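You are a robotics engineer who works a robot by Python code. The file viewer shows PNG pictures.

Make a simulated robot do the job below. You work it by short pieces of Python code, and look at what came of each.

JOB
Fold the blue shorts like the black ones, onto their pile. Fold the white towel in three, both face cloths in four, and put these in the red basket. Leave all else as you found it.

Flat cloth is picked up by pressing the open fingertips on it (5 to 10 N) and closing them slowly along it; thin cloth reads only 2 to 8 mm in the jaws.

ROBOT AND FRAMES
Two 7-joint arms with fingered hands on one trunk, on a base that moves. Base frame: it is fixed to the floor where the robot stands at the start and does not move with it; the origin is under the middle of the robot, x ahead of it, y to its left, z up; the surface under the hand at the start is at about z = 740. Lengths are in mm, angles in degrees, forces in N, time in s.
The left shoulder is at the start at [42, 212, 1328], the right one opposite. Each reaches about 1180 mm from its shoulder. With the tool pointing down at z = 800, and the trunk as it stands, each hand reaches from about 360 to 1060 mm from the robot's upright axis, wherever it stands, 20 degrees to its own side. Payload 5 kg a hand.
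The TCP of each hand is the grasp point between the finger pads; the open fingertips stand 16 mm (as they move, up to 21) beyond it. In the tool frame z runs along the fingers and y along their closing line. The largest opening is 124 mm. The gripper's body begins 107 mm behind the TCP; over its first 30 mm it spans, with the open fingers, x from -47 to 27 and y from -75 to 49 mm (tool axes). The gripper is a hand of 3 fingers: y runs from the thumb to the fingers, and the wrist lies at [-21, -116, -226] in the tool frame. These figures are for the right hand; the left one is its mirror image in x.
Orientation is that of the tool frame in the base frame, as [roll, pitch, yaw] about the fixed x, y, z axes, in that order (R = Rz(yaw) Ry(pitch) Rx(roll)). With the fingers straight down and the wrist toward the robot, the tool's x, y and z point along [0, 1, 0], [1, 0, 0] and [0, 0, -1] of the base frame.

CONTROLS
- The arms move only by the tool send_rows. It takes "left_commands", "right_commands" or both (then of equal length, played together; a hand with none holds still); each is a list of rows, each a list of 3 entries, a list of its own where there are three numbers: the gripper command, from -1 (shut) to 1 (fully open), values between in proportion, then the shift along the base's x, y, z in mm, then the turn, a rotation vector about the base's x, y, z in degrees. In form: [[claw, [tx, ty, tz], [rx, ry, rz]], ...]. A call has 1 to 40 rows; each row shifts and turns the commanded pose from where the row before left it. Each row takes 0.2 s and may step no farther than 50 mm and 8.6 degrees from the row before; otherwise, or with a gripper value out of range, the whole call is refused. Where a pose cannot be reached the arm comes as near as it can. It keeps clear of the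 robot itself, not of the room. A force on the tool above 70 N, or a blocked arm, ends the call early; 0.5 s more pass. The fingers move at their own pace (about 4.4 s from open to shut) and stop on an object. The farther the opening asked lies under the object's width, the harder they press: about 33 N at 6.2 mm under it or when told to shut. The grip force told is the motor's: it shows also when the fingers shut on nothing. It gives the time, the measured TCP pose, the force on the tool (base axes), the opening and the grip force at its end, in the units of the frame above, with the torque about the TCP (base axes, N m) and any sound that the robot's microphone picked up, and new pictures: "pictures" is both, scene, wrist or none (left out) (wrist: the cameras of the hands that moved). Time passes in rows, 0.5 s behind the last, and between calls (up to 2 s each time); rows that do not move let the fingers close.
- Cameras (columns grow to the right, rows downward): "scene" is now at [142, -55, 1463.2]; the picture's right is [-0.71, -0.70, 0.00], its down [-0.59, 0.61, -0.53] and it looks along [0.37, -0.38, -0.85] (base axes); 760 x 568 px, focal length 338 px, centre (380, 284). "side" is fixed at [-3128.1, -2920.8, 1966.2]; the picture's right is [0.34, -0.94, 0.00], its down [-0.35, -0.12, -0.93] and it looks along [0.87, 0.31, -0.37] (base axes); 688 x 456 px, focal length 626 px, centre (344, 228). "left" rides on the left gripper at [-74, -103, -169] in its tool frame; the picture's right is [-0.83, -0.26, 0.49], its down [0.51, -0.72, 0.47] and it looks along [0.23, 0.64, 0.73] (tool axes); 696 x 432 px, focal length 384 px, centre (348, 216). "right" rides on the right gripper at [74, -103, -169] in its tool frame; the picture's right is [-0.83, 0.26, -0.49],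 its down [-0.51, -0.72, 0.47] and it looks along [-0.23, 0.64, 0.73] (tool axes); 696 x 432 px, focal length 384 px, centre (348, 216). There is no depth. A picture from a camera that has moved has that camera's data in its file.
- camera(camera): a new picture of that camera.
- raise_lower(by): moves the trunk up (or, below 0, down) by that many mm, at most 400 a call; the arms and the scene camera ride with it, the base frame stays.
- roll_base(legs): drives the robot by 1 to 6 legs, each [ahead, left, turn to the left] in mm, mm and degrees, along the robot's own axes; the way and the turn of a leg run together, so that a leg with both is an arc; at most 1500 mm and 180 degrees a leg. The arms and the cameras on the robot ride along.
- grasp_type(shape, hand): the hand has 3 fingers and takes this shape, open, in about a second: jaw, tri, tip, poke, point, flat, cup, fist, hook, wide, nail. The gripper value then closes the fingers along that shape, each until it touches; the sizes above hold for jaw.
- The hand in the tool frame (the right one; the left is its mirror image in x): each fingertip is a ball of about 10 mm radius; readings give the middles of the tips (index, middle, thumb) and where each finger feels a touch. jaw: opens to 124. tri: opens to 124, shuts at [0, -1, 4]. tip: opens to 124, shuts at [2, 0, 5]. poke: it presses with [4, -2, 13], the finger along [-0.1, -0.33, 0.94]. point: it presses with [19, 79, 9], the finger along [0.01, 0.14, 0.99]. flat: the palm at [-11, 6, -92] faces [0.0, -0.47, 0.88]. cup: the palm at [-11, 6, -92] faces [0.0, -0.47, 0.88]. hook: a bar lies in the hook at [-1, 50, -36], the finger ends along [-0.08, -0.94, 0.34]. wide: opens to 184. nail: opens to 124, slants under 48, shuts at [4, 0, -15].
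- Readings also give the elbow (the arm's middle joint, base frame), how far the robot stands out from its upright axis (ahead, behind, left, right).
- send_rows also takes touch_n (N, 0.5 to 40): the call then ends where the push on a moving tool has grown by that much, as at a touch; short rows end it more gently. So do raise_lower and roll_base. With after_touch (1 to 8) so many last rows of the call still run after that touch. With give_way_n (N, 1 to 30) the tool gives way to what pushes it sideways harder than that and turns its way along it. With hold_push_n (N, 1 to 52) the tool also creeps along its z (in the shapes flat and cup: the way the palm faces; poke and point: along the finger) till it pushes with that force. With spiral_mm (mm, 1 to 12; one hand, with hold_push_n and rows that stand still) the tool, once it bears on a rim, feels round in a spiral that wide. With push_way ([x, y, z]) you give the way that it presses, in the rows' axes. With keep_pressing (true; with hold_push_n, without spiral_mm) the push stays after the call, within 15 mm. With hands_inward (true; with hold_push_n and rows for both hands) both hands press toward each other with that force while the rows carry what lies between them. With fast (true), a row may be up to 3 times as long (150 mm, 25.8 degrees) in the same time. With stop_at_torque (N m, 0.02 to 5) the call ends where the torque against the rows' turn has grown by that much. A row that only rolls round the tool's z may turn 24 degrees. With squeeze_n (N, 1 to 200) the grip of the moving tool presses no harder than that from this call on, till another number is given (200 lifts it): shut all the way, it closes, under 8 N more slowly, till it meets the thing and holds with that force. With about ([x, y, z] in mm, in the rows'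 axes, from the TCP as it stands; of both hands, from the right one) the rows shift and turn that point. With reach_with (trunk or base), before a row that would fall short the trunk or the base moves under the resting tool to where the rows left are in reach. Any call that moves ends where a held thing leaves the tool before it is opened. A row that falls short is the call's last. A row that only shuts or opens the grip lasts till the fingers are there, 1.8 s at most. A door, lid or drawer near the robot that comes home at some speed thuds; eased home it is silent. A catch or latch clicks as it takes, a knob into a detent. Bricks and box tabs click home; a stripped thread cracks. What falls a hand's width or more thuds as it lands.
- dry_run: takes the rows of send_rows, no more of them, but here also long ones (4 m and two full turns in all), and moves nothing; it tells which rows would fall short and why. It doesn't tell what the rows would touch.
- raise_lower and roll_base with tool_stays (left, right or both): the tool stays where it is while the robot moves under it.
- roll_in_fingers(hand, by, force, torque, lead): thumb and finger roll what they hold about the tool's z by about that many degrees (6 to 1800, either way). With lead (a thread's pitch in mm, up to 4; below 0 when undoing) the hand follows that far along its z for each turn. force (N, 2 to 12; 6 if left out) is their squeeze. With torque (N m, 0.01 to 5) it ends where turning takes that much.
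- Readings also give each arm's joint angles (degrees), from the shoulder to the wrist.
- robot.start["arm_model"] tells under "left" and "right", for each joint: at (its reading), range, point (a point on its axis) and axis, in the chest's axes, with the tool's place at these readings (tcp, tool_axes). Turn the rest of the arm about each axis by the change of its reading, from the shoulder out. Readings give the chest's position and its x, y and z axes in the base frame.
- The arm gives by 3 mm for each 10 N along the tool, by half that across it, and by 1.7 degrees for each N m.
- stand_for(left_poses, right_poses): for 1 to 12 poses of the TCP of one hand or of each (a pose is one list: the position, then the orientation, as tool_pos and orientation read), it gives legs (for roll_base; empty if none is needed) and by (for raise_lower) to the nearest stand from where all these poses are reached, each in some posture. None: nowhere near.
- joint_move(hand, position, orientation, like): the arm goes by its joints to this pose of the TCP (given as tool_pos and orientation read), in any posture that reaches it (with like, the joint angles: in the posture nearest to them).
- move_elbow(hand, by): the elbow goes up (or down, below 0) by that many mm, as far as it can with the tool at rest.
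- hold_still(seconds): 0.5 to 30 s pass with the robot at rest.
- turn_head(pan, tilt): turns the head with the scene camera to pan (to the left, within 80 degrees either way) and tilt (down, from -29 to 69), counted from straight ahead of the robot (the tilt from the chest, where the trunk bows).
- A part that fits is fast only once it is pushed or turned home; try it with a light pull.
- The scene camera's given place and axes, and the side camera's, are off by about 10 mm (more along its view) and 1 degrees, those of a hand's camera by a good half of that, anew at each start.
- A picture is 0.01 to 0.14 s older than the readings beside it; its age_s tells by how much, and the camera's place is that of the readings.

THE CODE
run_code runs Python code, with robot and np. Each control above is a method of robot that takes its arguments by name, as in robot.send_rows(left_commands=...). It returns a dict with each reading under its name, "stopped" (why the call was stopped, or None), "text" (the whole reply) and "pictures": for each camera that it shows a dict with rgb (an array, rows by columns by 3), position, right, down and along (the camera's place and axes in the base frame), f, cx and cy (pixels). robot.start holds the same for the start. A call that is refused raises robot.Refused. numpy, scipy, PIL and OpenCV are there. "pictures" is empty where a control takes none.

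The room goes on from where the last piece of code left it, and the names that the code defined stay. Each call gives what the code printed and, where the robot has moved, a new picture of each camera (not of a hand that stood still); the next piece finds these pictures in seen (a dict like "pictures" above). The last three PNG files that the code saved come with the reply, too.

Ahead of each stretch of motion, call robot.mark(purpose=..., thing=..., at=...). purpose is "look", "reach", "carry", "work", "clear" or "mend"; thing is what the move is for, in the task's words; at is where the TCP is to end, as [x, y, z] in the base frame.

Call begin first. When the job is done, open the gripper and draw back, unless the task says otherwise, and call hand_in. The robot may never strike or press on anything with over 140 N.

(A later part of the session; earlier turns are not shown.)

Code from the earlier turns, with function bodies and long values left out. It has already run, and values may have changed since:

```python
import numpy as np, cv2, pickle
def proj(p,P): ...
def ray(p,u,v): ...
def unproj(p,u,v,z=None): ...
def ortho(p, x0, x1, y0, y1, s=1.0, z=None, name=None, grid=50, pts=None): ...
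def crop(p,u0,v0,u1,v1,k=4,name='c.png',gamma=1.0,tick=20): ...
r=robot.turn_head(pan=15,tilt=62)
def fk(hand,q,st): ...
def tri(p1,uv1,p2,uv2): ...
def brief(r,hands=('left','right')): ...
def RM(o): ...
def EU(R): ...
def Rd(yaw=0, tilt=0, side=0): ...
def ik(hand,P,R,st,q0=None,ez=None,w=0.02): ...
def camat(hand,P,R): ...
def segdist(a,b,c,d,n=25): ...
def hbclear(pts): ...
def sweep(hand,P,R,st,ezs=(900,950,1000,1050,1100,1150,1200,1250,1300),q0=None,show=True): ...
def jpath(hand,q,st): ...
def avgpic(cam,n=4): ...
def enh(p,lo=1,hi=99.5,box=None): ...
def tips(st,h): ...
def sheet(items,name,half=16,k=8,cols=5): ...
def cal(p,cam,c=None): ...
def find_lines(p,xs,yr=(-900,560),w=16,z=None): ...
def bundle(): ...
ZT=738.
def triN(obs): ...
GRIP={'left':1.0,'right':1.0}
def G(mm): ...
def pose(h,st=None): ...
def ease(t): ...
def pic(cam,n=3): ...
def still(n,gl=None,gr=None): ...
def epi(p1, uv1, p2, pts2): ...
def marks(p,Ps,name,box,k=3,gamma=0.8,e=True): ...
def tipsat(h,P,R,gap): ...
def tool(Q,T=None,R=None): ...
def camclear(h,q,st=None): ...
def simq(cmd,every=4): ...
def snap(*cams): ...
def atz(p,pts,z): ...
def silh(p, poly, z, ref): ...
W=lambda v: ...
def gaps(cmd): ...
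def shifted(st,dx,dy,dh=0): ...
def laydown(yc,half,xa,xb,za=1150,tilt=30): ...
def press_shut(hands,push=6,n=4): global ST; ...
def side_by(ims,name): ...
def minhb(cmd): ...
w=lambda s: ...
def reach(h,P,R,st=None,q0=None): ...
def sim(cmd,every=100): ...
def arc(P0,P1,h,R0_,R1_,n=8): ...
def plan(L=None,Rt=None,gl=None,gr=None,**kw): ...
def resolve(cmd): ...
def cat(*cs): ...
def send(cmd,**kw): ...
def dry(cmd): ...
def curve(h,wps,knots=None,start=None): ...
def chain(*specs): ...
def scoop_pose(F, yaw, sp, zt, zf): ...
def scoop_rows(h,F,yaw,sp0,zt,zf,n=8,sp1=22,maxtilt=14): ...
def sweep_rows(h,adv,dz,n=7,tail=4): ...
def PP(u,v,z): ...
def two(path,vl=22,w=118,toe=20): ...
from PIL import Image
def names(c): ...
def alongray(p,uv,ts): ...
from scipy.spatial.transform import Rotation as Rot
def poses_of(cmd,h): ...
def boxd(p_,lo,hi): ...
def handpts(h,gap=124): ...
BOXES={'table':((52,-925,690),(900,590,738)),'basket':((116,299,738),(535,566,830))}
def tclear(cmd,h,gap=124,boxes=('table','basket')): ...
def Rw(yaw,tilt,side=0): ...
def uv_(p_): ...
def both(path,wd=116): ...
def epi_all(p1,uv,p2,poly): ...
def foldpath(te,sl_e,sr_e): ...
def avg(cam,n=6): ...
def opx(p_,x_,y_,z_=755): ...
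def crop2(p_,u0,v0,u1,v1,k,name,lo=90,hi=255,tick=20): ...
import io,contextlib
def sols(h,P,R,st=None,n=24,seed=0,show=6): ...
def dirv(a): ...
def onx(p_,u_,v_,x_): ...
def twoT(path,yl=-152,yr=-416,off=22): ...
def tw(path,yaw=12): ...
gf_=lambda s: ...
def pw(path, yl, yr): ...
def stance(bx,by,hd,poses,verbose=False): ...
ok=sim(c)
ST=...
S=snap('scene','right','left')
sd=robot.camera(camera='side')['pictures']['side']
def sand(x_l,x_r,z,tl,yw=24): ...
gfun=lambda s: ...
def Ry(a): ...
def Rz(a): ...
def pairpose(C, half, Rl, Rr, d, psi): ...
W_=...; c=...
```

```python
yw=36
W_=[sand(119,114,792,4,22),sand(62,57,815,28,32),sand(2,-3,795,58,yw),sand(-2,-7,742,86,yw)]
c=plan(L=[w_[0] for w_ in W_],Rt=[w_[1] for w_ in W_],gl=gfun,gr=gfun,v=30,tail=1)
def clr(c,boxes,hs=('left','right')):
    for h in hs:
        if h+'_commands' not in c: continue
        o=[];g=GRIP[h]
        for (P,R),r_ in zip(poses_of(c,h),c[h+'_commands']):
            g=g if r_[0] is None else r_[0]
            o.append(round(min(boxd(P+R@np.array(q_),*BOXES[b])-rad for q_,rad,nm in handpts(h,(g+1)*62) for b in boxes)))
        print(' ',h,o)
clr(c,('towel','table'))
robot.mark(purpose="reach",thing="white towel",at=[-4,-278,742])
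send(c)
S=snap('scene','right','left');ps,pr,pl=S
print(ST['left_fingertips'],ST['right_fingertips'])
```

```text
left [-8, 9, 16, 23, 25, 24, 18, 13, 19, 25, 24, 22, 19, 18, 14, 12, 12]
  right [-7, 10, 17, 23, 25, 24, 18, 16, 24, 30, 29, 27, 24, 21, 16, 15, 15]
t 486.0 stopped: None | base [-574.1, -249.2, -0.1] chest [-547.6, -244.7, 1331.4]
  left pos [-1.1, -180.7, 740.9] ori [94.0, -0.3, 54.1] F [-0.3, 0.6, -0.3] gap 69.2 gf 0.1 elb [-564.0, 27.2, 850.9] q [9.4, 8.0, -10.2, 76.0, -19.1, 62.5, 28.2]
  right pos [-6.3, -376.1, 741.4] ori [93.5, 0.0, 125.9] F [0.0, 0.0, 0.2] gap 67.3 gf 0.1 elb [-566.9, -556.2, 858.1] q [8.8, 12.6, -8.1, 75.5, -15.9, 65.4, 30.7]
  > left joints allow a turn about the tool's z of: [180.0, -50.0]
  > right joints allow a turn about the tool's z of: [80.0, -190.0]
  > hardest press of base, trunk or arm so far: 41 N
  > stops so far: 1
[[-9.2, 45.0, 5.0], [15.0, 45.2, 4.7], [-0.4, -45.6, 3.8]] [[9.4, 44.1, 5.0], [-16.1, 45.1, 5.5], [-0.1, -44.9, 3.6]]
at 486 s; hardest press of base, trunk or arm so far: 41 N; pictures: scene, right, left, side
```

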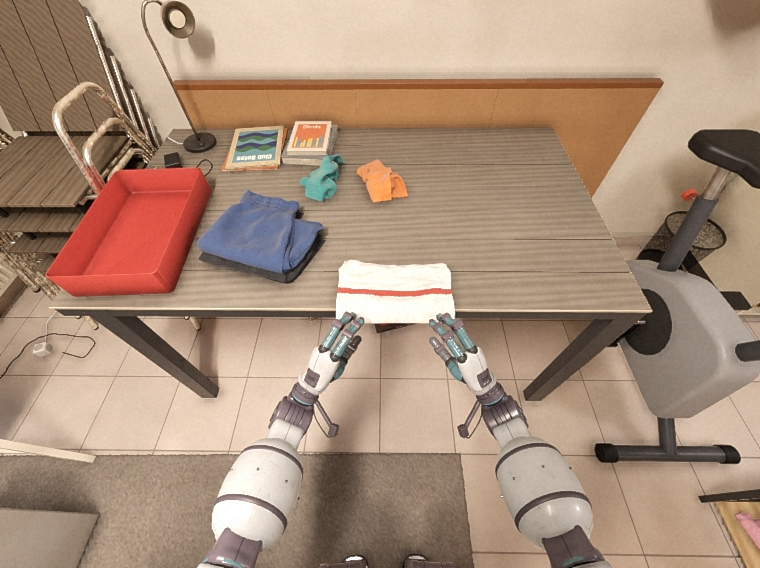

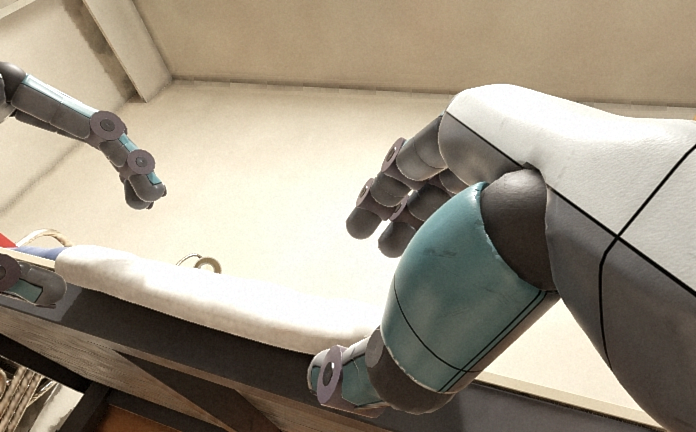

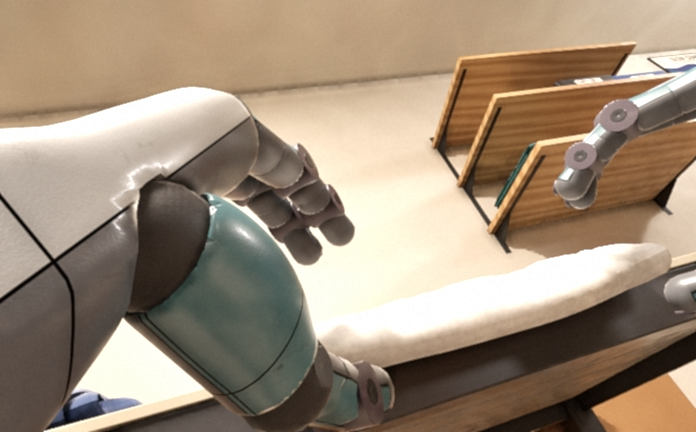

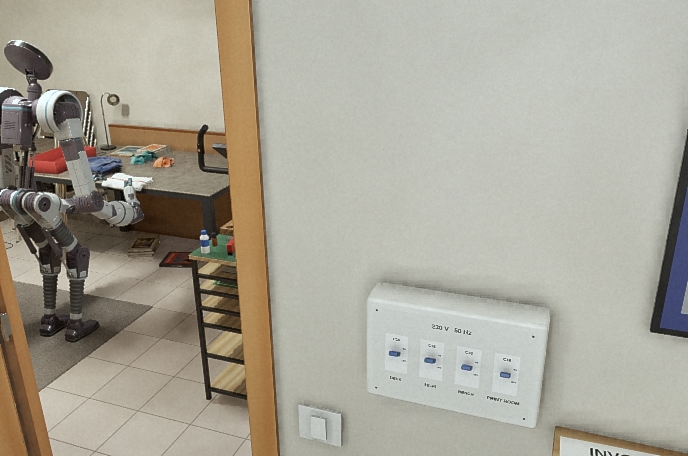

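```python
b=crop2(pr,0,220,696,432,2,'t.png',lo=0,tick=40); c_=crop2(pl,0,220,696,432,2,'t.png',lo=0,tick=40)
I=Image.new('RGB',(b.width,b.height*2));I.paste(b,(0,0));I.paste(c_,(0,b.height));I.save('h.png')
print(pr['position'].round(),pl['position'].round())
for nm,p_,uvs in (('R top edge',pr,[(490,384),(600,414),(20,257)]),('L top edge',pl,[(135,419),(205,401),(690,262)]),('R apron bottom',pr,[(100,337),(200,371),(300,404)]),('L apron bottom',pl,[(420,405),(540,365),(660,328)]),('R loop low',pr,[(100,294),(200,321),(300,347)]),('L loop low',pl,[(400,364),(500,333),(600,303)]),('R loop top',pr,[(100,247),(200,273),(300,298)]),('L loop top',pl,[(400,300),(500,275),(600,247)])):
    for x in ((54,60) if 'loop' not in nm else (25,40)):
        print(nm,x,[onx(p_,*uv,x).round().tolist() for uv in uvs])
print([unproj(ps,395,323.5,z).round() for z in (720,730,740)])
ortho(S[0],-100,300,-520,-60,s=2.4,z=ZT+18,name='o.png')
```

```text
[-190. -419.  646.] [-186. -137.  650.]
R top edge 54 [[54.0, -455.0, 733.0], [54.0, -513.0, 733.0], [54.0, -73.0, 732.0]]
R top edge 60 [[60.0, -456.0, 735.0], [60.0, -515.0, 735.0], [60.0, -64.0, 734.0]]
L top edge 54 [[54.0, -65.0, 725.0], [54.0, -101.0, 724.0], [54.0, -489.0, 728.0]]
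L top edge 60 [[60.0, -63.0, 727.0], [60.0, -100.0, 726.0], [60.0, -497.0, 730.0]]
R apron bottom 54 [[54.0, -195.0, 692.0], [54.0, -279.0, 692.0], [54.0, -350.0, 691.0]]
R apron bottom 60 [[60.0, -190.0, 694.0], [60.0, -276.0, 693.0], [60.0, -348.0, 692.0]]
L apron bottom 54 [[54.0, -219.0, 689.0], [54.0, -307.0, 689.0], [54.0, -412.0, 688.0]]
L apron bottom 60 [[60.0, -222.0, 690.0], [60.0, -311.0, 690.0], [60.0, -419.0, 689.0]]
R loop low 25 [[25.0, -200.0, 712.0], [25.0, -279.0, 713.0], [25.0, -346.0, 714.0]]
R loop low 40 [[40.0, -185.0, 717.0], [40.0, -269.0, 718.0], [40.0, -341.0, 719.0]]
L loop low 25 [[25.0, -207.0, 706.0], [25.0, -273.0, 708.0], [25.0, -352.0, 708.0]]
L loop low 40 [[40.0, -212.0, 710.0], [40.0, -283.0, 712.0], [40.0, -367.0, 712.0]]
R loop top 25 [[25.0, -171.0, 745.0], [25.0, -260.0, 744.0], [25.0, -334.0, 744.0]]
R loop top 40 [[40.0, -153.0, 752.0], [40.0, -248.0, 751.0], [40.0, -328.0, 751.0]]
L loop top 25 [[25.0, -222.0, 743.0], [25.0, -296.0, 744.0], [25.0, -385.0, 746.0]]
L loop top 40 [[40.0, -228.0, 750.0], [40.0, -307.0, 750.0], [40.0, -403.0, 753.0]]
[array([  30., -276.,  720.]), array([  25., -275.,  730.]), array([  19., -275.,  740.])]
at 486 s; hardest press of base, trunk or arm so far: 41 N; pictures: t.png, h.png, o.png
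```

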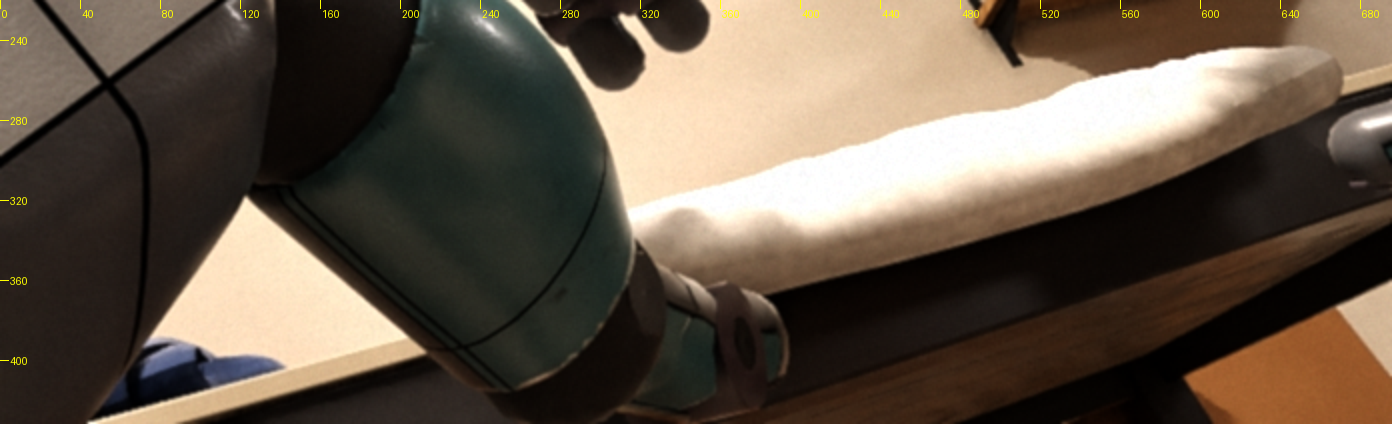

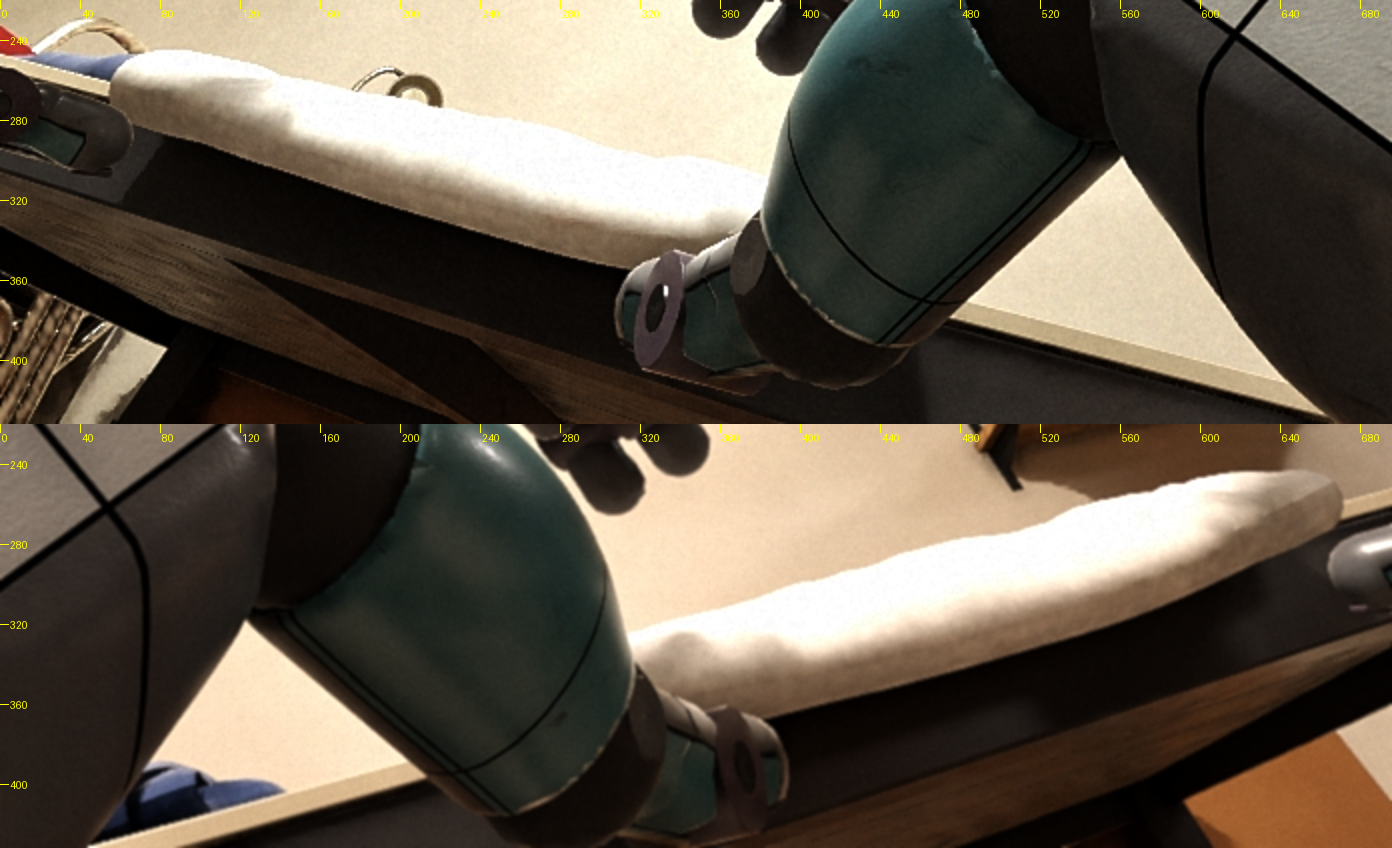

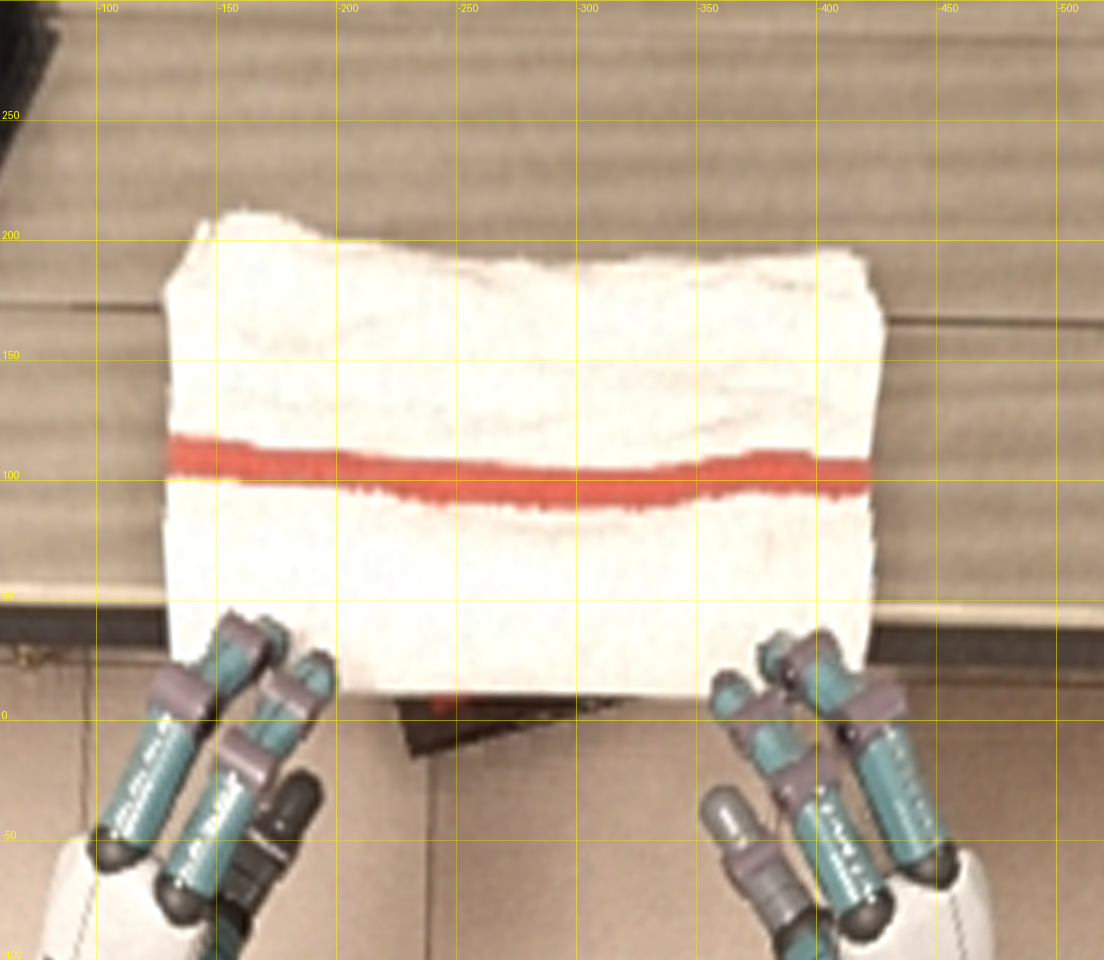

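```python
Rl,Rr=Rw(-36,86,0),Rw(36,86,0)
robot.mark(purpose="reach",thing="white towel",at=[39,-278,746])
c=plan(L=[((15,-180,735),Rl),((42,-180,735),Rl)],Rt=[((10,-376,740),Rr),((37.5,-376,740),Rr)],v=12)
send(c)
if not ST['stopped']:
    rows=[[G(g_),[0,0,dz],[0,0,0]] for g_,dz in ((62,0),(56,1),(50,1),(44,1),(38,1),(32,1),(26,1),(20,1),(12,1))]+[[-1,[0,0,0],[0,0,0]]]*2
    send({'left_commands':rows,'right_commands':rows})
print(ST['left_fingertips'],ST['right_fingertips'])
S=snap('scene','right','left');ps,pr,pl=S
ortho(S[0],-100,300,-520,-60,s=2.4,z=ZT+18,name='o.png')
```

```text
t 487.5 stopped: None | base [-574.1, -249.3, -0.1] chest [-548.2, -244.7, 1332.2]
  left pos [42.3, -179.7, 735.1] ori [94.0, 0.4, 54.1] F [-0.5, 0.5, -0.2] gap 69.2 gf 0.0 elb [-516.1, 36.0, 852.0] q [15.1, 9.3, -13.5, 69.7, -14.7, 62.7, 26.6]
  right pos [37.3, -376.4, 739.7] ori [94.3, -0.1, 125.9] F [-0.1, 0.1, 0.0] gap 67.3 gf 0.1 elb [-526.0, -553.9, 855.8] q [13.8, 12.4, -8.9, 70.8, -16.1, 64.5, 31.6]
  > left joints allow a turn about the tool's z of: [180.0, -60.0]
  > right joints allow a turn about the tool's z of: [80.0, -190.0]
  > hardest press of base, trunk or arm so far: 41 N
  > stops so far: 1
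t 491.8 stopped: None | base [-574.1, -249.2, -0.1] chest [-549.0, -244.8, 1332.2]
  left pos [41.4, -179.8, 745.0] ori [93.7, 0.3, 54.0] F [-1.9, 0.5, 4.6] gap 0.0 gf 32.9 elb [-520.1, 38.0, 852.0] q [14.6, 9.6, -13.5, 71.5, -14.7, 61.7, 27.0]
  right pos [37.0, -376.2, 748.7] ori [94.3, 0.0, 125.9] F [-0.7, 0.5, 2.1] gap 0.0 gf 32.8 elb [-530.1, -555.9, 857.0] q [13.2, 12.7, -8.9, 72.6, -16.1, 63.4, 31.9]
  > left joints allow a turn about the tool's z of: [180.0, -60.0]
  > right joints allow a turn about the tool's z of: [80.0, -190.0]
  > hardest press of base, trunk or arm so far: 41 N
  > stops so far: 1
[[-8.6, 8.2, 6.8], [15.0, 8.5, 5.9], [-1.2, -16.4, 3.4]] [[8.3, 8.9, 4.6], [-14.7, 9.3, 6.2], [-0.2, -15.2, 4.6]]
at 492 s; hardest press of base, trunk or arm so far: 41 N; pictures: scene, right, left, side, o.png
```

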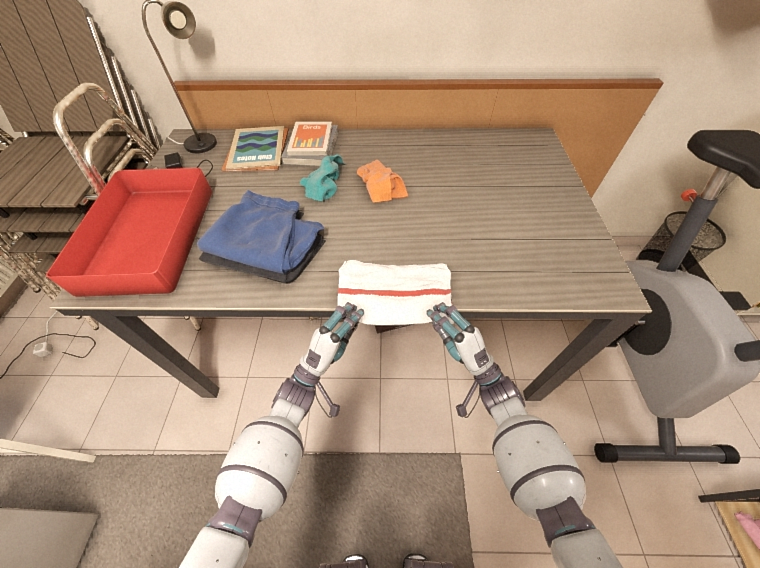

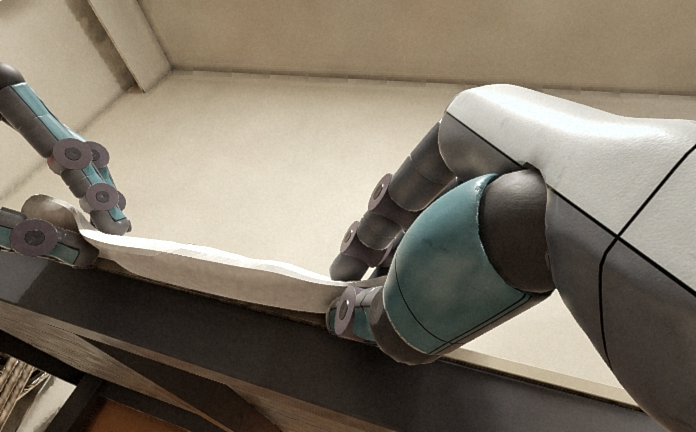

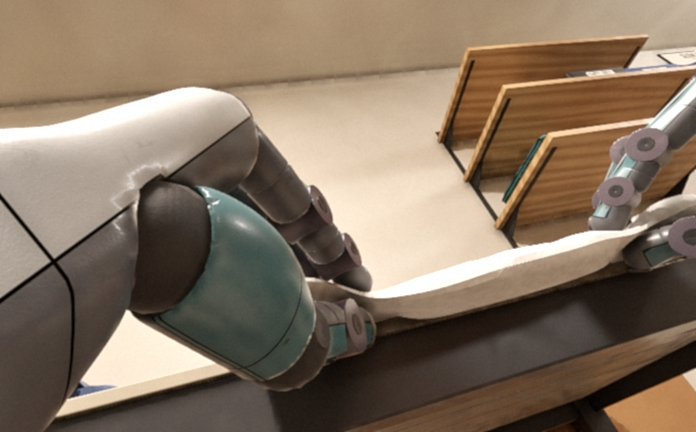

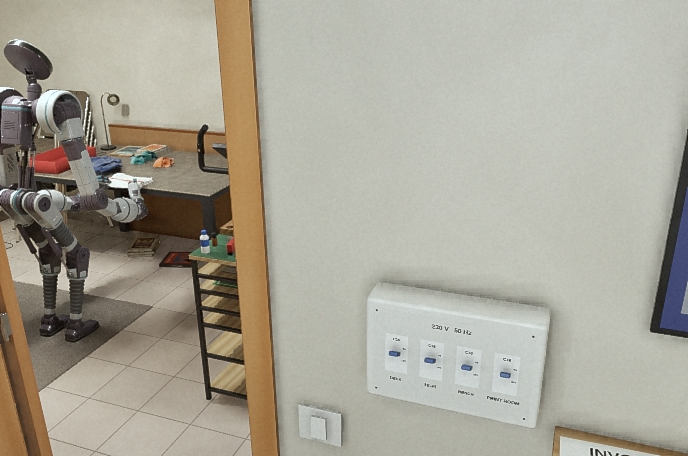

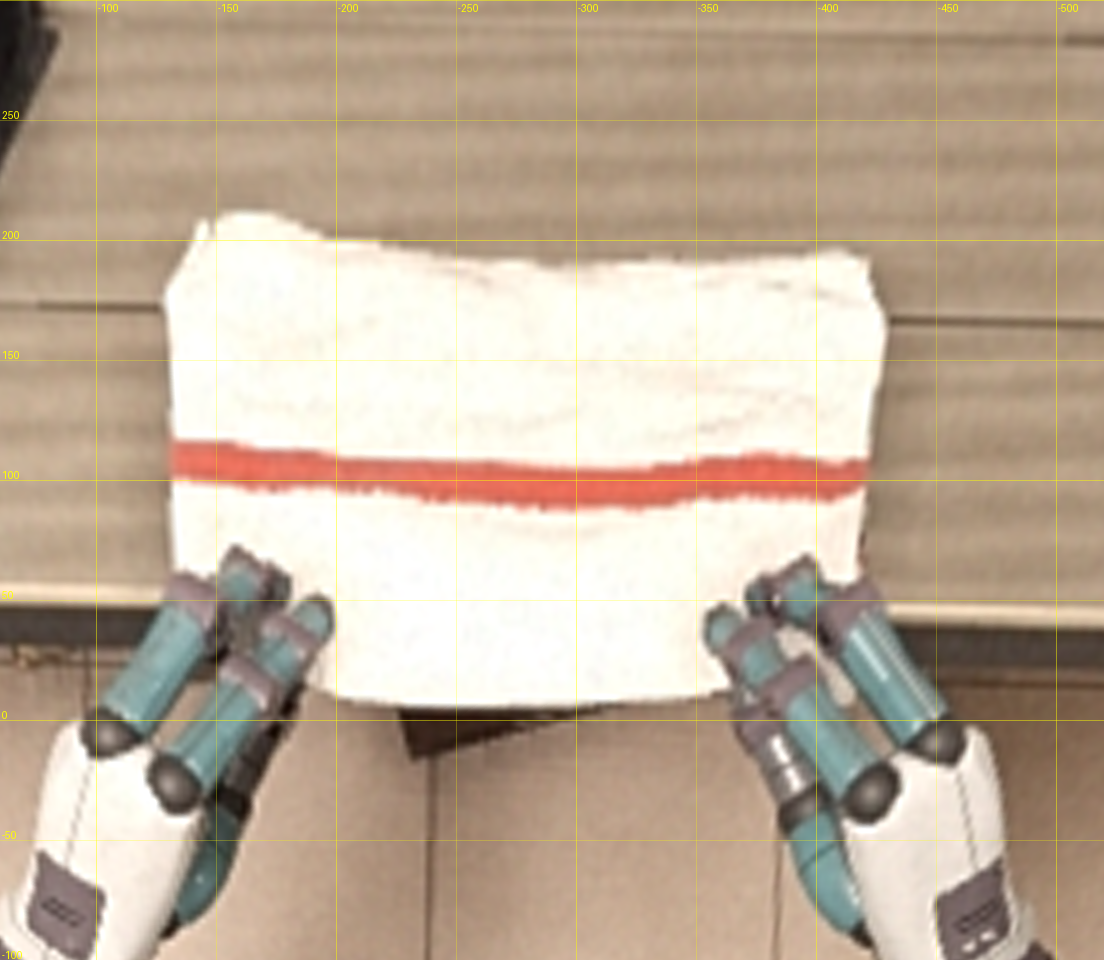

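```python
PSI=92
def bk(y,z,d,x=322): return pairpose((x,y,z),98,Rl,Rr,d,PSI)
A_=bk(548,1010,76);B_=bk(548,900,76);C_=bk(420,787,70)
PS=[('left',*A_[0]),('right',*A_[1]),('left',*C_[0]),('right',*C_[1])]
for bx in (-300,-240):
    for by in (-120,-50,20):
        print(bx,by,[(hd,[float(v_) for v_ in stance(bx,by,hd,PS)]) for hd in (50,60,70)])
stance(-260,-50,62,PS,True)
r=robot.stand_for(left_poses=[[A_[0][0].tolist(),EU(A_[0][1]).tolist()],[C_[0][0].tolist(),EU(C_[0][1]).tolist()]],right_poses=[[A_[1][0].tolist(),EU(A_[1][1]).tolist()],[C_[1][0].tolist(),EU(C_[1][1]).tolist()]])
print(r['text'])
```

```text
-300 -120 [(50, [22.9, 7.0, 14.0]), (60, [0.2, 12.0, 15.0]), (70, [0.0, 23.0, 11.0])]
-300 -50 [(50, [0.0, 26.0, 12.0]), (60, [0.0, 30.0, 30.0]), (70, [0.0, 22.0, 20.0])]
-300 20 [(50, [0.0, 22.0, 16.0]), (60, [0.0, 26.0, 23.0]), (70, [0.0, 21.0, 24.0])]
-240 -120 [(50, [0.0, 24.0, 29.0]), (60, [0.0, 37.0, 17.0]), (70, [0.0, 30.0, 6.0])]
-240 -50 [(50, [0.0, 28.0, 34.0]), (60, [0.0, 31.0, 28.0]), (70, [0.0, 29.0, 17.0])]
-240 20 [(50, [0.0, 21.0, 50.0]), (60, [0.0, 24.0, 39.0]), (70, [0.0, 27.0, 28.0])]
   ('left', np.float64(0.0033325315159368177), np.float64(32.04875677156282), array([ 63.,  13., -59., 105.,  -2., -83.,  99.]), array([-340.,  434., 1005.]), 41)
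   ('right', np.float64(0.010910378566182976), np.float64(38.473269580194625), array([ 68.,  37., -26.,  57.,  98., -77., -27.]), array([ 340.,   48., 1104.]), 53)
   ('left', np.float64(0.005142548223000548), np.float64(32.48794016781636), array([ 45.,   9., -71.,  96., -31., -73., 113.]), array([-364.,  313.,  906.]), 27)
   ('right', np.float64(0.012173025784751134), np.float64(38.94956270327316), array([  84.,   53., -108.,   56.,    3.,   52.,   99.]), array([ 396.,  -24., 1189.]), 55)
Traceback (most recent call last):
  File "code218", line 9, in <module>
    r=robot.stand_for(left_poses=[[A_[0][0].tolist(),EU(A_[0][1]).tolist()],[C_[0][0].tolist(),EU(C_[0][1]).tolist()]],right_poses=[[A_[1][0].tolist(),EU(A_[1][1]).tolist()],[C_[1][0].tolist(),EU(C_[1][1]).tolist()]])
Refused: a pose must be a list of 6 entries
at 492 s; hardest press of base, trunk or arm so far: 41 N; pictures: none, as the robot has not moved
```

```python
def endq(cmd):
    Q={}
    for h in ('left','right'):
        q=np.array(ST[h+'_joint angles'])
        if h+'_commands' in cmd:
            for P,R in poses_of(cmd,h): q=ik(h,P,R,ST,q0=q,w=0.05)[0]
        Q[h]=q
    return Q
def after(cmd):
    st=dict(ST);Q=endq(cmd)
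    for h in Q:
        st[h+'_joint angles']=Q[h].tolist()
        if h+'_commands' in cmd:
            P,R=poses_of(cmd,h)[-1];st[h+'_tool_pos']=P.tolist();st[h+'_orientation']=EU(R).tolist()
    return st
def moved(st,bx,by,hd):
    b=st['robot x, y, heading'];s=shifted(st,bx-b[0],by-b[1],hd-b[2]);s['robot x, y, heading']=[bx,by,hd];return s
@contextlib.contextmanager
def virt(st):
    global ST
    old=ST;ST=st
    try: yield
    finally: ST=old
def torel(P,frm,to):
    # world point for stance frm -> same body-relative point for stance to
    return np.array([to[0],to[1],0])+Rz(to[2]-frm[2])@(np.array(P,float)-[frm[0],frm[1],0])
def pp(ws): return dict(L=[w_[0] for w_ in ws],Rt=[w_[1] for w_ in ws])
BOXES['wallR']=((112,300,738),(535,316,830));BOXES['wallL']=((112,570,738),(535,586,830));BOXES['wallN']=((108,300,738),(120,586,830));BOXES['wallF']=((526,300,738),(538,586,830));BOXES['pile']=((145,-78,738),(475,260,812))
B1=(-260,-40,58);B0=ST['robot x, y, heading']
Cc=torel((322,505,1020),B1,B0);print(Cc)
W3=[pairpose(C,98,Rl,Rr,d,psi) for C,d,psi in (((42,-278,775),14,-1),((62,-278,835),42,-1),((115,-280,905),64,0),((170,-330,975),74,12),(Cc,76,PSI-58))]
cl_=plan(**pp(W3),v=32)
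print(sim(cl_,8));print(gaps(cl_).min(),gaps(cl_).max());print(dry(cl_))
st2=moved(after(cl_),*B1)
with virt(st2):
    c=plan(**pp([bk(542,950,76),bk(540,895,76),bk(500,848,75),bk(455,805,72),bk(420,787,70)]),v=24)
    print(sim(c,6));clr(c,('wallR','wallL','wallN','wallF'))
```

```text
[ 196.14068057 -455.30262978 1020.        ]
   left 7 [  46. -180.  787.] [ 10.  17. -17.  93. -14.  30.  41.] elb [-561.  100.  866.]
   right 7 [  43. -376.  788.] [  7.  20. -12.  93. -15.  32.  45.] elb [-578. -611.  874.]
   left 15 [  98. -181.  882.] [ 30.  40. -37. 113.  12. -25.  60.] elb [-420.  257.  960.]
   right 15 [  97. -377.  885.] [ 31.  49. -38. 113.  13. -19.  66.] elb [-428. -805. 1012.]
   left 23 [ 148. -303. 1008.] [ 47.  18. -42. 116.  -0. -77.  80.] elb [-278.   89.  937.]
   right 23 [ 225. -474. 1002.] [ 68.  51. -51.  82. 108. -48. -10.] elb [-266. -811. 1140.]
   left 29 [ 141. -374. 1020.] [ 49.   6. -46. 112. -14. -88.  87.] elb [-258.   -5.  932.]
   right 29 [ 251. -537. 1020.] [ 75.  46. -49.  64. 116. -68. -28.] elb [-220. -779. 1154.]
  rows 30 {'err': 0, 'hb': 226, 'arms': 142, 'cam': 50, 'low': -150}
False
186.0 196.0
30 rows: every row is in reach
True
   left 5 [224. 538. 953.] [ 47.   9. -46. 106. -14. -78.  89.] elb [-329.  355.  923.]
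   right 5 [420. 545. 953.] [ 75.  39. -50.  53. 115. -67. -35.] elb [ 354.   31. 1132.]
   left 11 [224. 493. 844.] [ 40.   9. -51. 101. -24. -70.  96.] elb [-356.  306.  892.]
   right 11 [420. 500. 844.] [ 66.  38. -47.  50. 118. -65. -46.] elb [ 338.    4. 1085.]
   left 17 [224. 419. 788.] [ 34.   7. -57.  98. -38. -69. 103.] elb [-365.  256.  872.]
   right 17 [420. 426. 788.] [ 56.  43. -42.  54. 124. -64. -56.] elb [ 331.  -64. 1052.]
   left 18 [224. 417. 787.] [ 34.   7. -57.  98. -38. -69. 104.] elb [-365.  254.  871.]
   right 18 [420. 423. 787.] [ 55.  43. -42.  54. 124. -64. -56.] elb [ 330.  -66. 1052.]
  rows 19 {'err': 0, 'hb': 895, 'arms': 152, 'cam': 13, 'low': 65}
True
  left [176, 169, 158, 143, 124, 105, 84, 63, 46, 37, 42, 53, 37, 23, 11, 4, -1, -4, -4]
  right [174, 167, 157, 142, 123, 103, 83, 62, 43, 32, 35, 47, 37, 22, 11, 3, -1, -4, -5]
at 492 s; hardest press of base, trunk or arm so far: 41 N; pictures: scene, side
```

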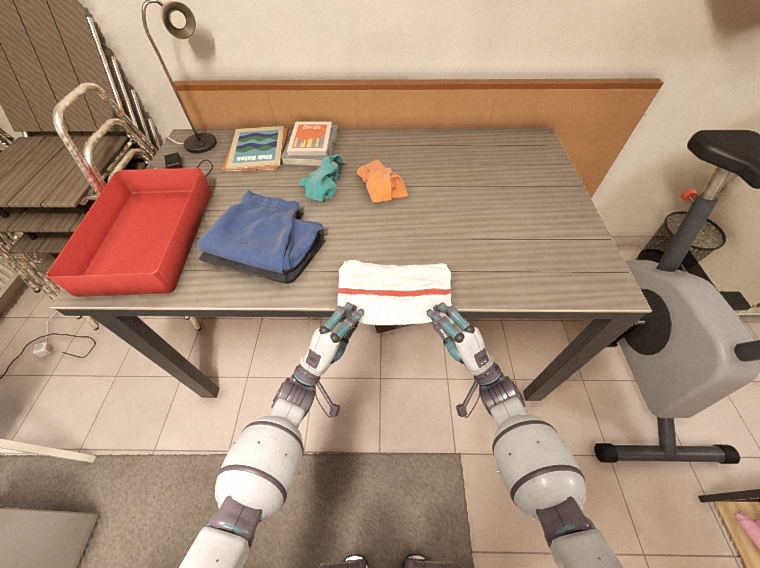

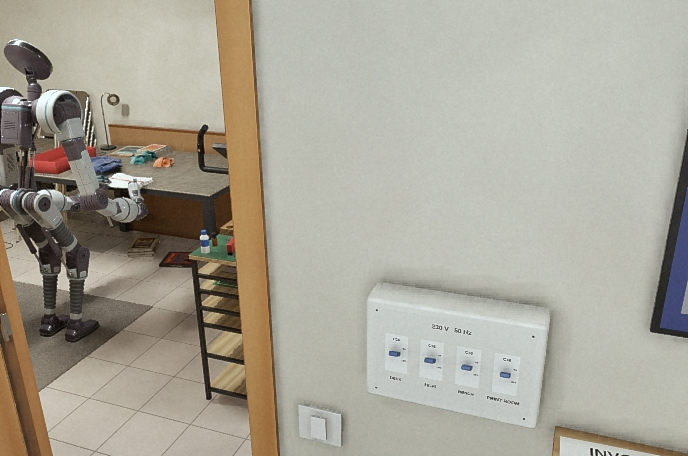

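```python
def handbox(h,gap=0):
    m=1 if h=='right' else -1;g=gap/2+10;o=[]
    for x_ in (-47,-10,27):
        for y_ in (-68-gap*0.06,-35,0,49):
            for z_ in (-107,-137):o.append(((x_*m,y_,z_),0))
    o+=[((0,-g,3),11),((9*m,g,4),11),((-16*m,g,4),11),((0,-(26+0.42*gap),-30),14),((0,-(44+0.2*gap),-65),22),((9*m,36+.35*gap,-45),13),((-22*m,36+.35*gap,-45),13),((-21*m,-116,-226),62),((74*m,-103,-169),22),((-15*m,-65,-175),44)]
    return o
def clr(c,boxes,hs=('left','right')):
    for h in hs:
        if h+'_commands' not in c: continue
        o=[];g=GRIP[h]
        for (P,R),r_ in zip(poses_of(c,h),c[h+'_commands']):
            g=g if r_[0] is None else r_[0]
            o.append(min((round(boxd(P+R@np.array(q_),*BOXES[b])-rad),b,tuple(int(v_) for v_ in q_)) for q_,rad in handbox(h,(g+1)*62) for b in boxes))
        print(' ',h,[a[0] for a in o],min(o))
def pairpath(keys,half=98,n=3):
    # keys: (x,y,z,d,psi,toe); dense waypoints keep the spacing exact
    from scipy.interpolate import PchipInterpolator
    K=np.array(keys,float);t=np.r_[0,np.cumsum(np.linalg.norm(np.diff(K*[1,1,1,3,3,1],axis=0),axis=1))];f_=PchipInterpolator(t,K)
    tt=np.concatenate([np.linspace(a,b,n+1)[1:] for a,b in zip(t[:-1],t[1:])])
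    return pp([pairpose(k[:3],half,Rw(-k[5],86,0),Rw(k[5],86,0),k[3],k[4]) for k in f_(tt)])
cl_=plan(**pairpath([(39.2,-278,747,0,-1,36),(42,-278,777,14,-1,36),(62,-278,835,42,-1,36),(115,-280,905,64,0,34),(170,-330,975,74,12,32),(*Cc,76,PSI-58,30)]),v=34)
print(sim(cl_,8));print(gaps(cl_).min(),gaps(cl_).max());clr(cl_,('table',));print(dry(cl_))
st2=moved(after(cl_),*B1)
with virt(st2):
    c=plan(**pairpath([(322,505,1020,76,PSI,30),(322,542,950,76,PSI,29),(322,540,895,76,PSI,28),(322,500,848,74,PSI,28),(322,460,812,71,PSI,28),(322,430,796,68,PSI,28)]),v=24)
    print(sim(c,6));clr(c,('wallR','wallL','wallN','wallF','pile'))
```

```text
left 7 [  51. -180.  804.] [ 10.  22. -20.  99. -12.  18.  46.] elb [-556.  132.  877.]
   right 7 [  47. -376.  805.] [  7.  25. -15. 100. -14.  20.  51.] elb [-575. -647.  888.]
   left 15 [ 140. -202.  946.] [ 43.  36. -39. 115.  21. -51.  63.] elb [-333.  229.  976.]
   right 15 [ 153. -394.  942.] [ 54.  55. -51. 108.  47. -30.  51.] elb [-335. -830. 1097.]
   left 23 [ 142. -371. 1020.] [ 53.   6. -48. 110. -13. -94.  85.] elb [-236.  -10.  948.]
   right 23 [ 250. -534. 1020.] [ 72.  46. -45.  70. 107. -65. -24.] elb [-232. -785. 1144.]
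   left 24 [ 141. -374. 1020.] [ 53.   6. -48. 110. -13. -94.  85.] elb [-236.  -13.  948.]
   right 24 [ 251. -537. 1020.] [ 72.  46. -45.  69. 108. -65. -25.] elb [-230. -784. 1145.]
  rows 25 {'err': 0, 'hb': 228, 'arms': 139, 'cam': 57, 'low': -149}
False
183.0 196.0
  left [-2, -2, 1, 6, 14, 23, 34, 45, 57, 70, 85, 101, 118, 140, 164, 188, 210, 227, 241, 250, 255, 259, 261, 261, 262] (-2, 'table', (0, -10, 3))
  right [2, 3, 4, 9, 16, 25, 36, 46, 58, 71, 85, 102, 120, 142, 164, 185, 203, 220, 235, 246, 253, 257, 260, 261, 262] (2, 'table', (0, -10, 3))
25 rows: every row is in reach
True
Traceback (most recent call last):
  File "code220", line 26, in <module>
    c=plan(**pairpath([(322,505,1020,76,PSI,30),(322,542,950,76,PSI,29),(322,540,895,76,PSI,28),(322,500,848,74,PSI,28),(322,460,812,71,PSI,28),(322,430,796,68,PSI,28)]),v=24)
  File "code64", line 4, in plan
    c=_plan(L,Rt,gl,gr,**kw)
  File "code20", line 29, in plan
    P,R=c(s);dP=np.diff(P,axis=0);dR=(R[1:]*R[:-1].inv()).as_rotvec(degrees=True)
        ~^^^
  File "code20", line 21, in <lambda>
    return lambda s:(fp(np.clip(s,0,1)),fr(np.clip(s,0,1))),knots
                                        ~~^^^^^^^^^^^^^^^^
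ValueError: Interpolation times must be within the range [0.0, 0.9999999999999998], both inclusive.
at 492 s; hardest press of base, trunk or arm so far: 41 N; pictures: scene, side
```

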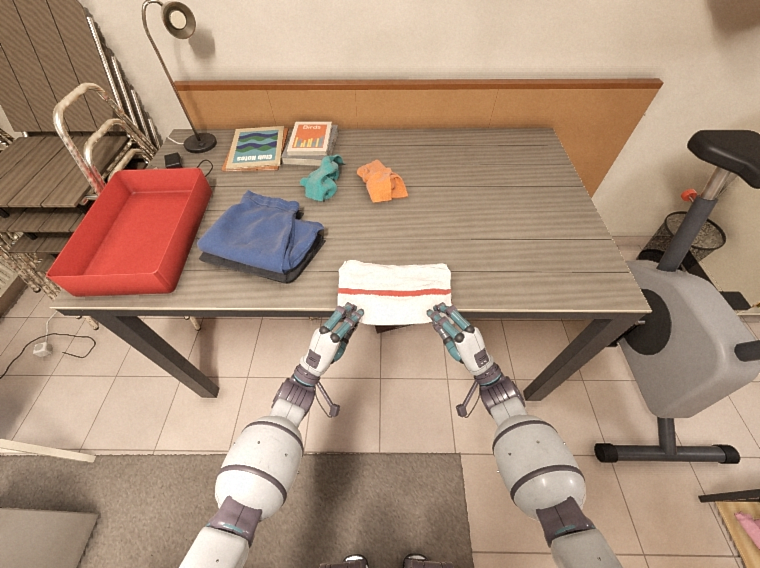

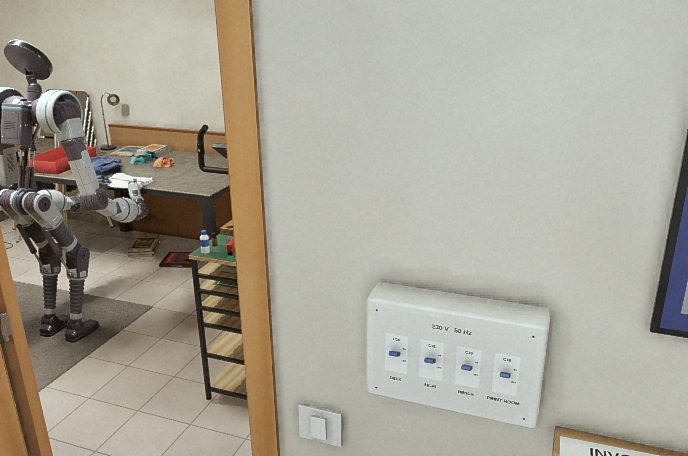

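```python
def pairpath(keys,half=98,n=3):
    from scipy.interpolate import PchipInterpolator
    K=np.array(keys,float);t=np.r_[0,np.cumsum(np.linalg.norm(np.diff(K*[1,1,1,4,4,1],axis=0),axis=1))];f_=PchipInterpolator(t,K)
    tt=np.concatenate([np.linspace(a,b,n+1)[1:] for a,b in zip(t[:-1],t[1:])])
    d=pp([pairpose(k[:3],half,Rw(-k[5],86,0),Rw(k[5],86,0),k[3],k[4]) for k in f_(tt)]);kn=np.r_[0,tt/tt[-1]];kn[-1]=1.0;d['knots']=kn;return d
cl_=plan(**pairpath([(39.2,-278,747,0,-1,36),(40,-278,777,14,-1,36),(62,-278,835,42,-1,36),(115,-280,905,64,0,34),(170,-330,975,74,12,32),(*Cc,76,PSI-58,30)]),v=34)
print(sim(cl_,30));print(gaps(cl_).min(),gaps(cl_).max());clr(cl_,('table',))
st2=moved(after(cl_),*B1)
with virt(st2):
    c=plan(**pairpath([(322,505,1020,76,PSI,30),(322,542,950,76,PSI,29),(322,540,895,76,PSI,28),(322,500,848,74,PSI,28),(322,460,812,71,PSI,28),(322,430,796,68,PSI,28)]),v=24)
    print(sim(c,6));clr(c,('wallR','wallL','wallN','wallF','pile'))
```

```text
   left 24 [ 141. -374. 1020.] [ 53.   5. -48. 110. -13. -94.  85.] elb [-236.  -14.  947.]
   right 24 [ 251. -537. 1020.] [ 72.  46. -45.  69. 108. -65. -25.] elb [-230. -785. 1146.]
  rows 25 {'err': 0, 'hb': 228, 'arms': 151, 'cam': 57, 'low': -149}
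False
196.0 196.0
  left [-2, -1, 3, 10, 20, 32, 45, 59, 75, 92, 111, 130, 148, 167, 187, 205, 219, 231, 241, 250, 255, 258, 260, 261, 262] (-2, 'table', (0, -10, 3))
  right [2, 3, 5, 12, 21, 33, 46, 60, 75, 92, 111, 130, 148, 167, 187, 205, 219, 231, 241, 250, 255, 258, 260, 261, 262] (2, 'table', (0, -10, 3))
   left 5 [224. 539. 949.] [ 50.   8. -48. 104. -13. -86.  87.] elb [-308.  369.  937.]
   right 5 [420. 545. 949.] [ 72.  40. -46.  60. 106. -63. -32.] elb [ 356.   12. 1122.]
   left 11 [224. 489. 840.] [ 43.   8. -55.  99. -23. -79.  94.] elb [-331.  322.  904.]
   right 11 [420. 496. 840.] [ 61.  41. -43.  60. 110. -58. -43.] elb [ 339.  -32. 1072.]
   left 17 [224. 427. 796.] [ 39.   6. -61.  97. -35. -79. 100.] elb [-337.  285.  887.]
   right 17 [420. 433. 796.] [ 51.  44. -37.  63. 117. -56. -54.] elb [ 327.  -94. 1044.]
  rows 18 {'err': 0, 'hb': 894, 'arms': 148, 'cam': 34, 'low': 85}
True
  left [176, 169, 157, 141, 121, 101, 80, 59, 43, 37, 45, 58, 52, 38, 29, 23, 20, 19] (19, 'wallN', (47, -68, -107))
  right [174, 167, 155, 139, 120, 100, 79, 57, 40, 32, 38, 50, 51, 37, 27, 21, 18, 17] (17, 'wallF', (-47, -68, -107))
at 492 s; hardest press of base, trunk or arm so far: 41 N; pictures: none, as the robot has not moved
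```

```python
robot.mark(purpose="carry",thing="white towel",at=[196,-455,1020])
send(cl_)
S=snap('scene','right','left');ps,pr,pl=S
crop2(ps,380,150,560,300,7,'s.png',lo=40,tick=20)
```

```text
t 497.3 stopped: None | base [-574.1, -249.2, -0.1] chest [-547.8, -244.5, 1331.8]
  left pos [142.7, -375.0, 1018.7] ori [168.2, 29.2, 116.0] F [2.2, -3.2, -0.4] gap 0.0 gf 33.9 elb [-220.8, 2.0, 958.8] q [55.1, 7.5, -51.0, 110.0, -10.5, -94.9, 88.5]
  right pos [249.2, -535.9, 1020.3] ori [167.9, -29.6, 132.1] F [-2.9, 3.8, -0.3] gap 0.0 gf 33.1 elb [-230.0, -796.9, 1167.9] q [76.3, 48.8, -53.3, 69.2, 114.2, -62.0, -26.3]
  > left joints allow a turn about the tool's z of: [110.0, -50.0]
  > right joints allow a turn about the tool's z of: [180.0, -60.0]
  > hardest press of base, trunk or arm so far: 41 N
  > stops so far: 1
at 498 s; hardest press of base, trunk or arm so far: 41 N; pictures: scene, right, left, side, s.png
```

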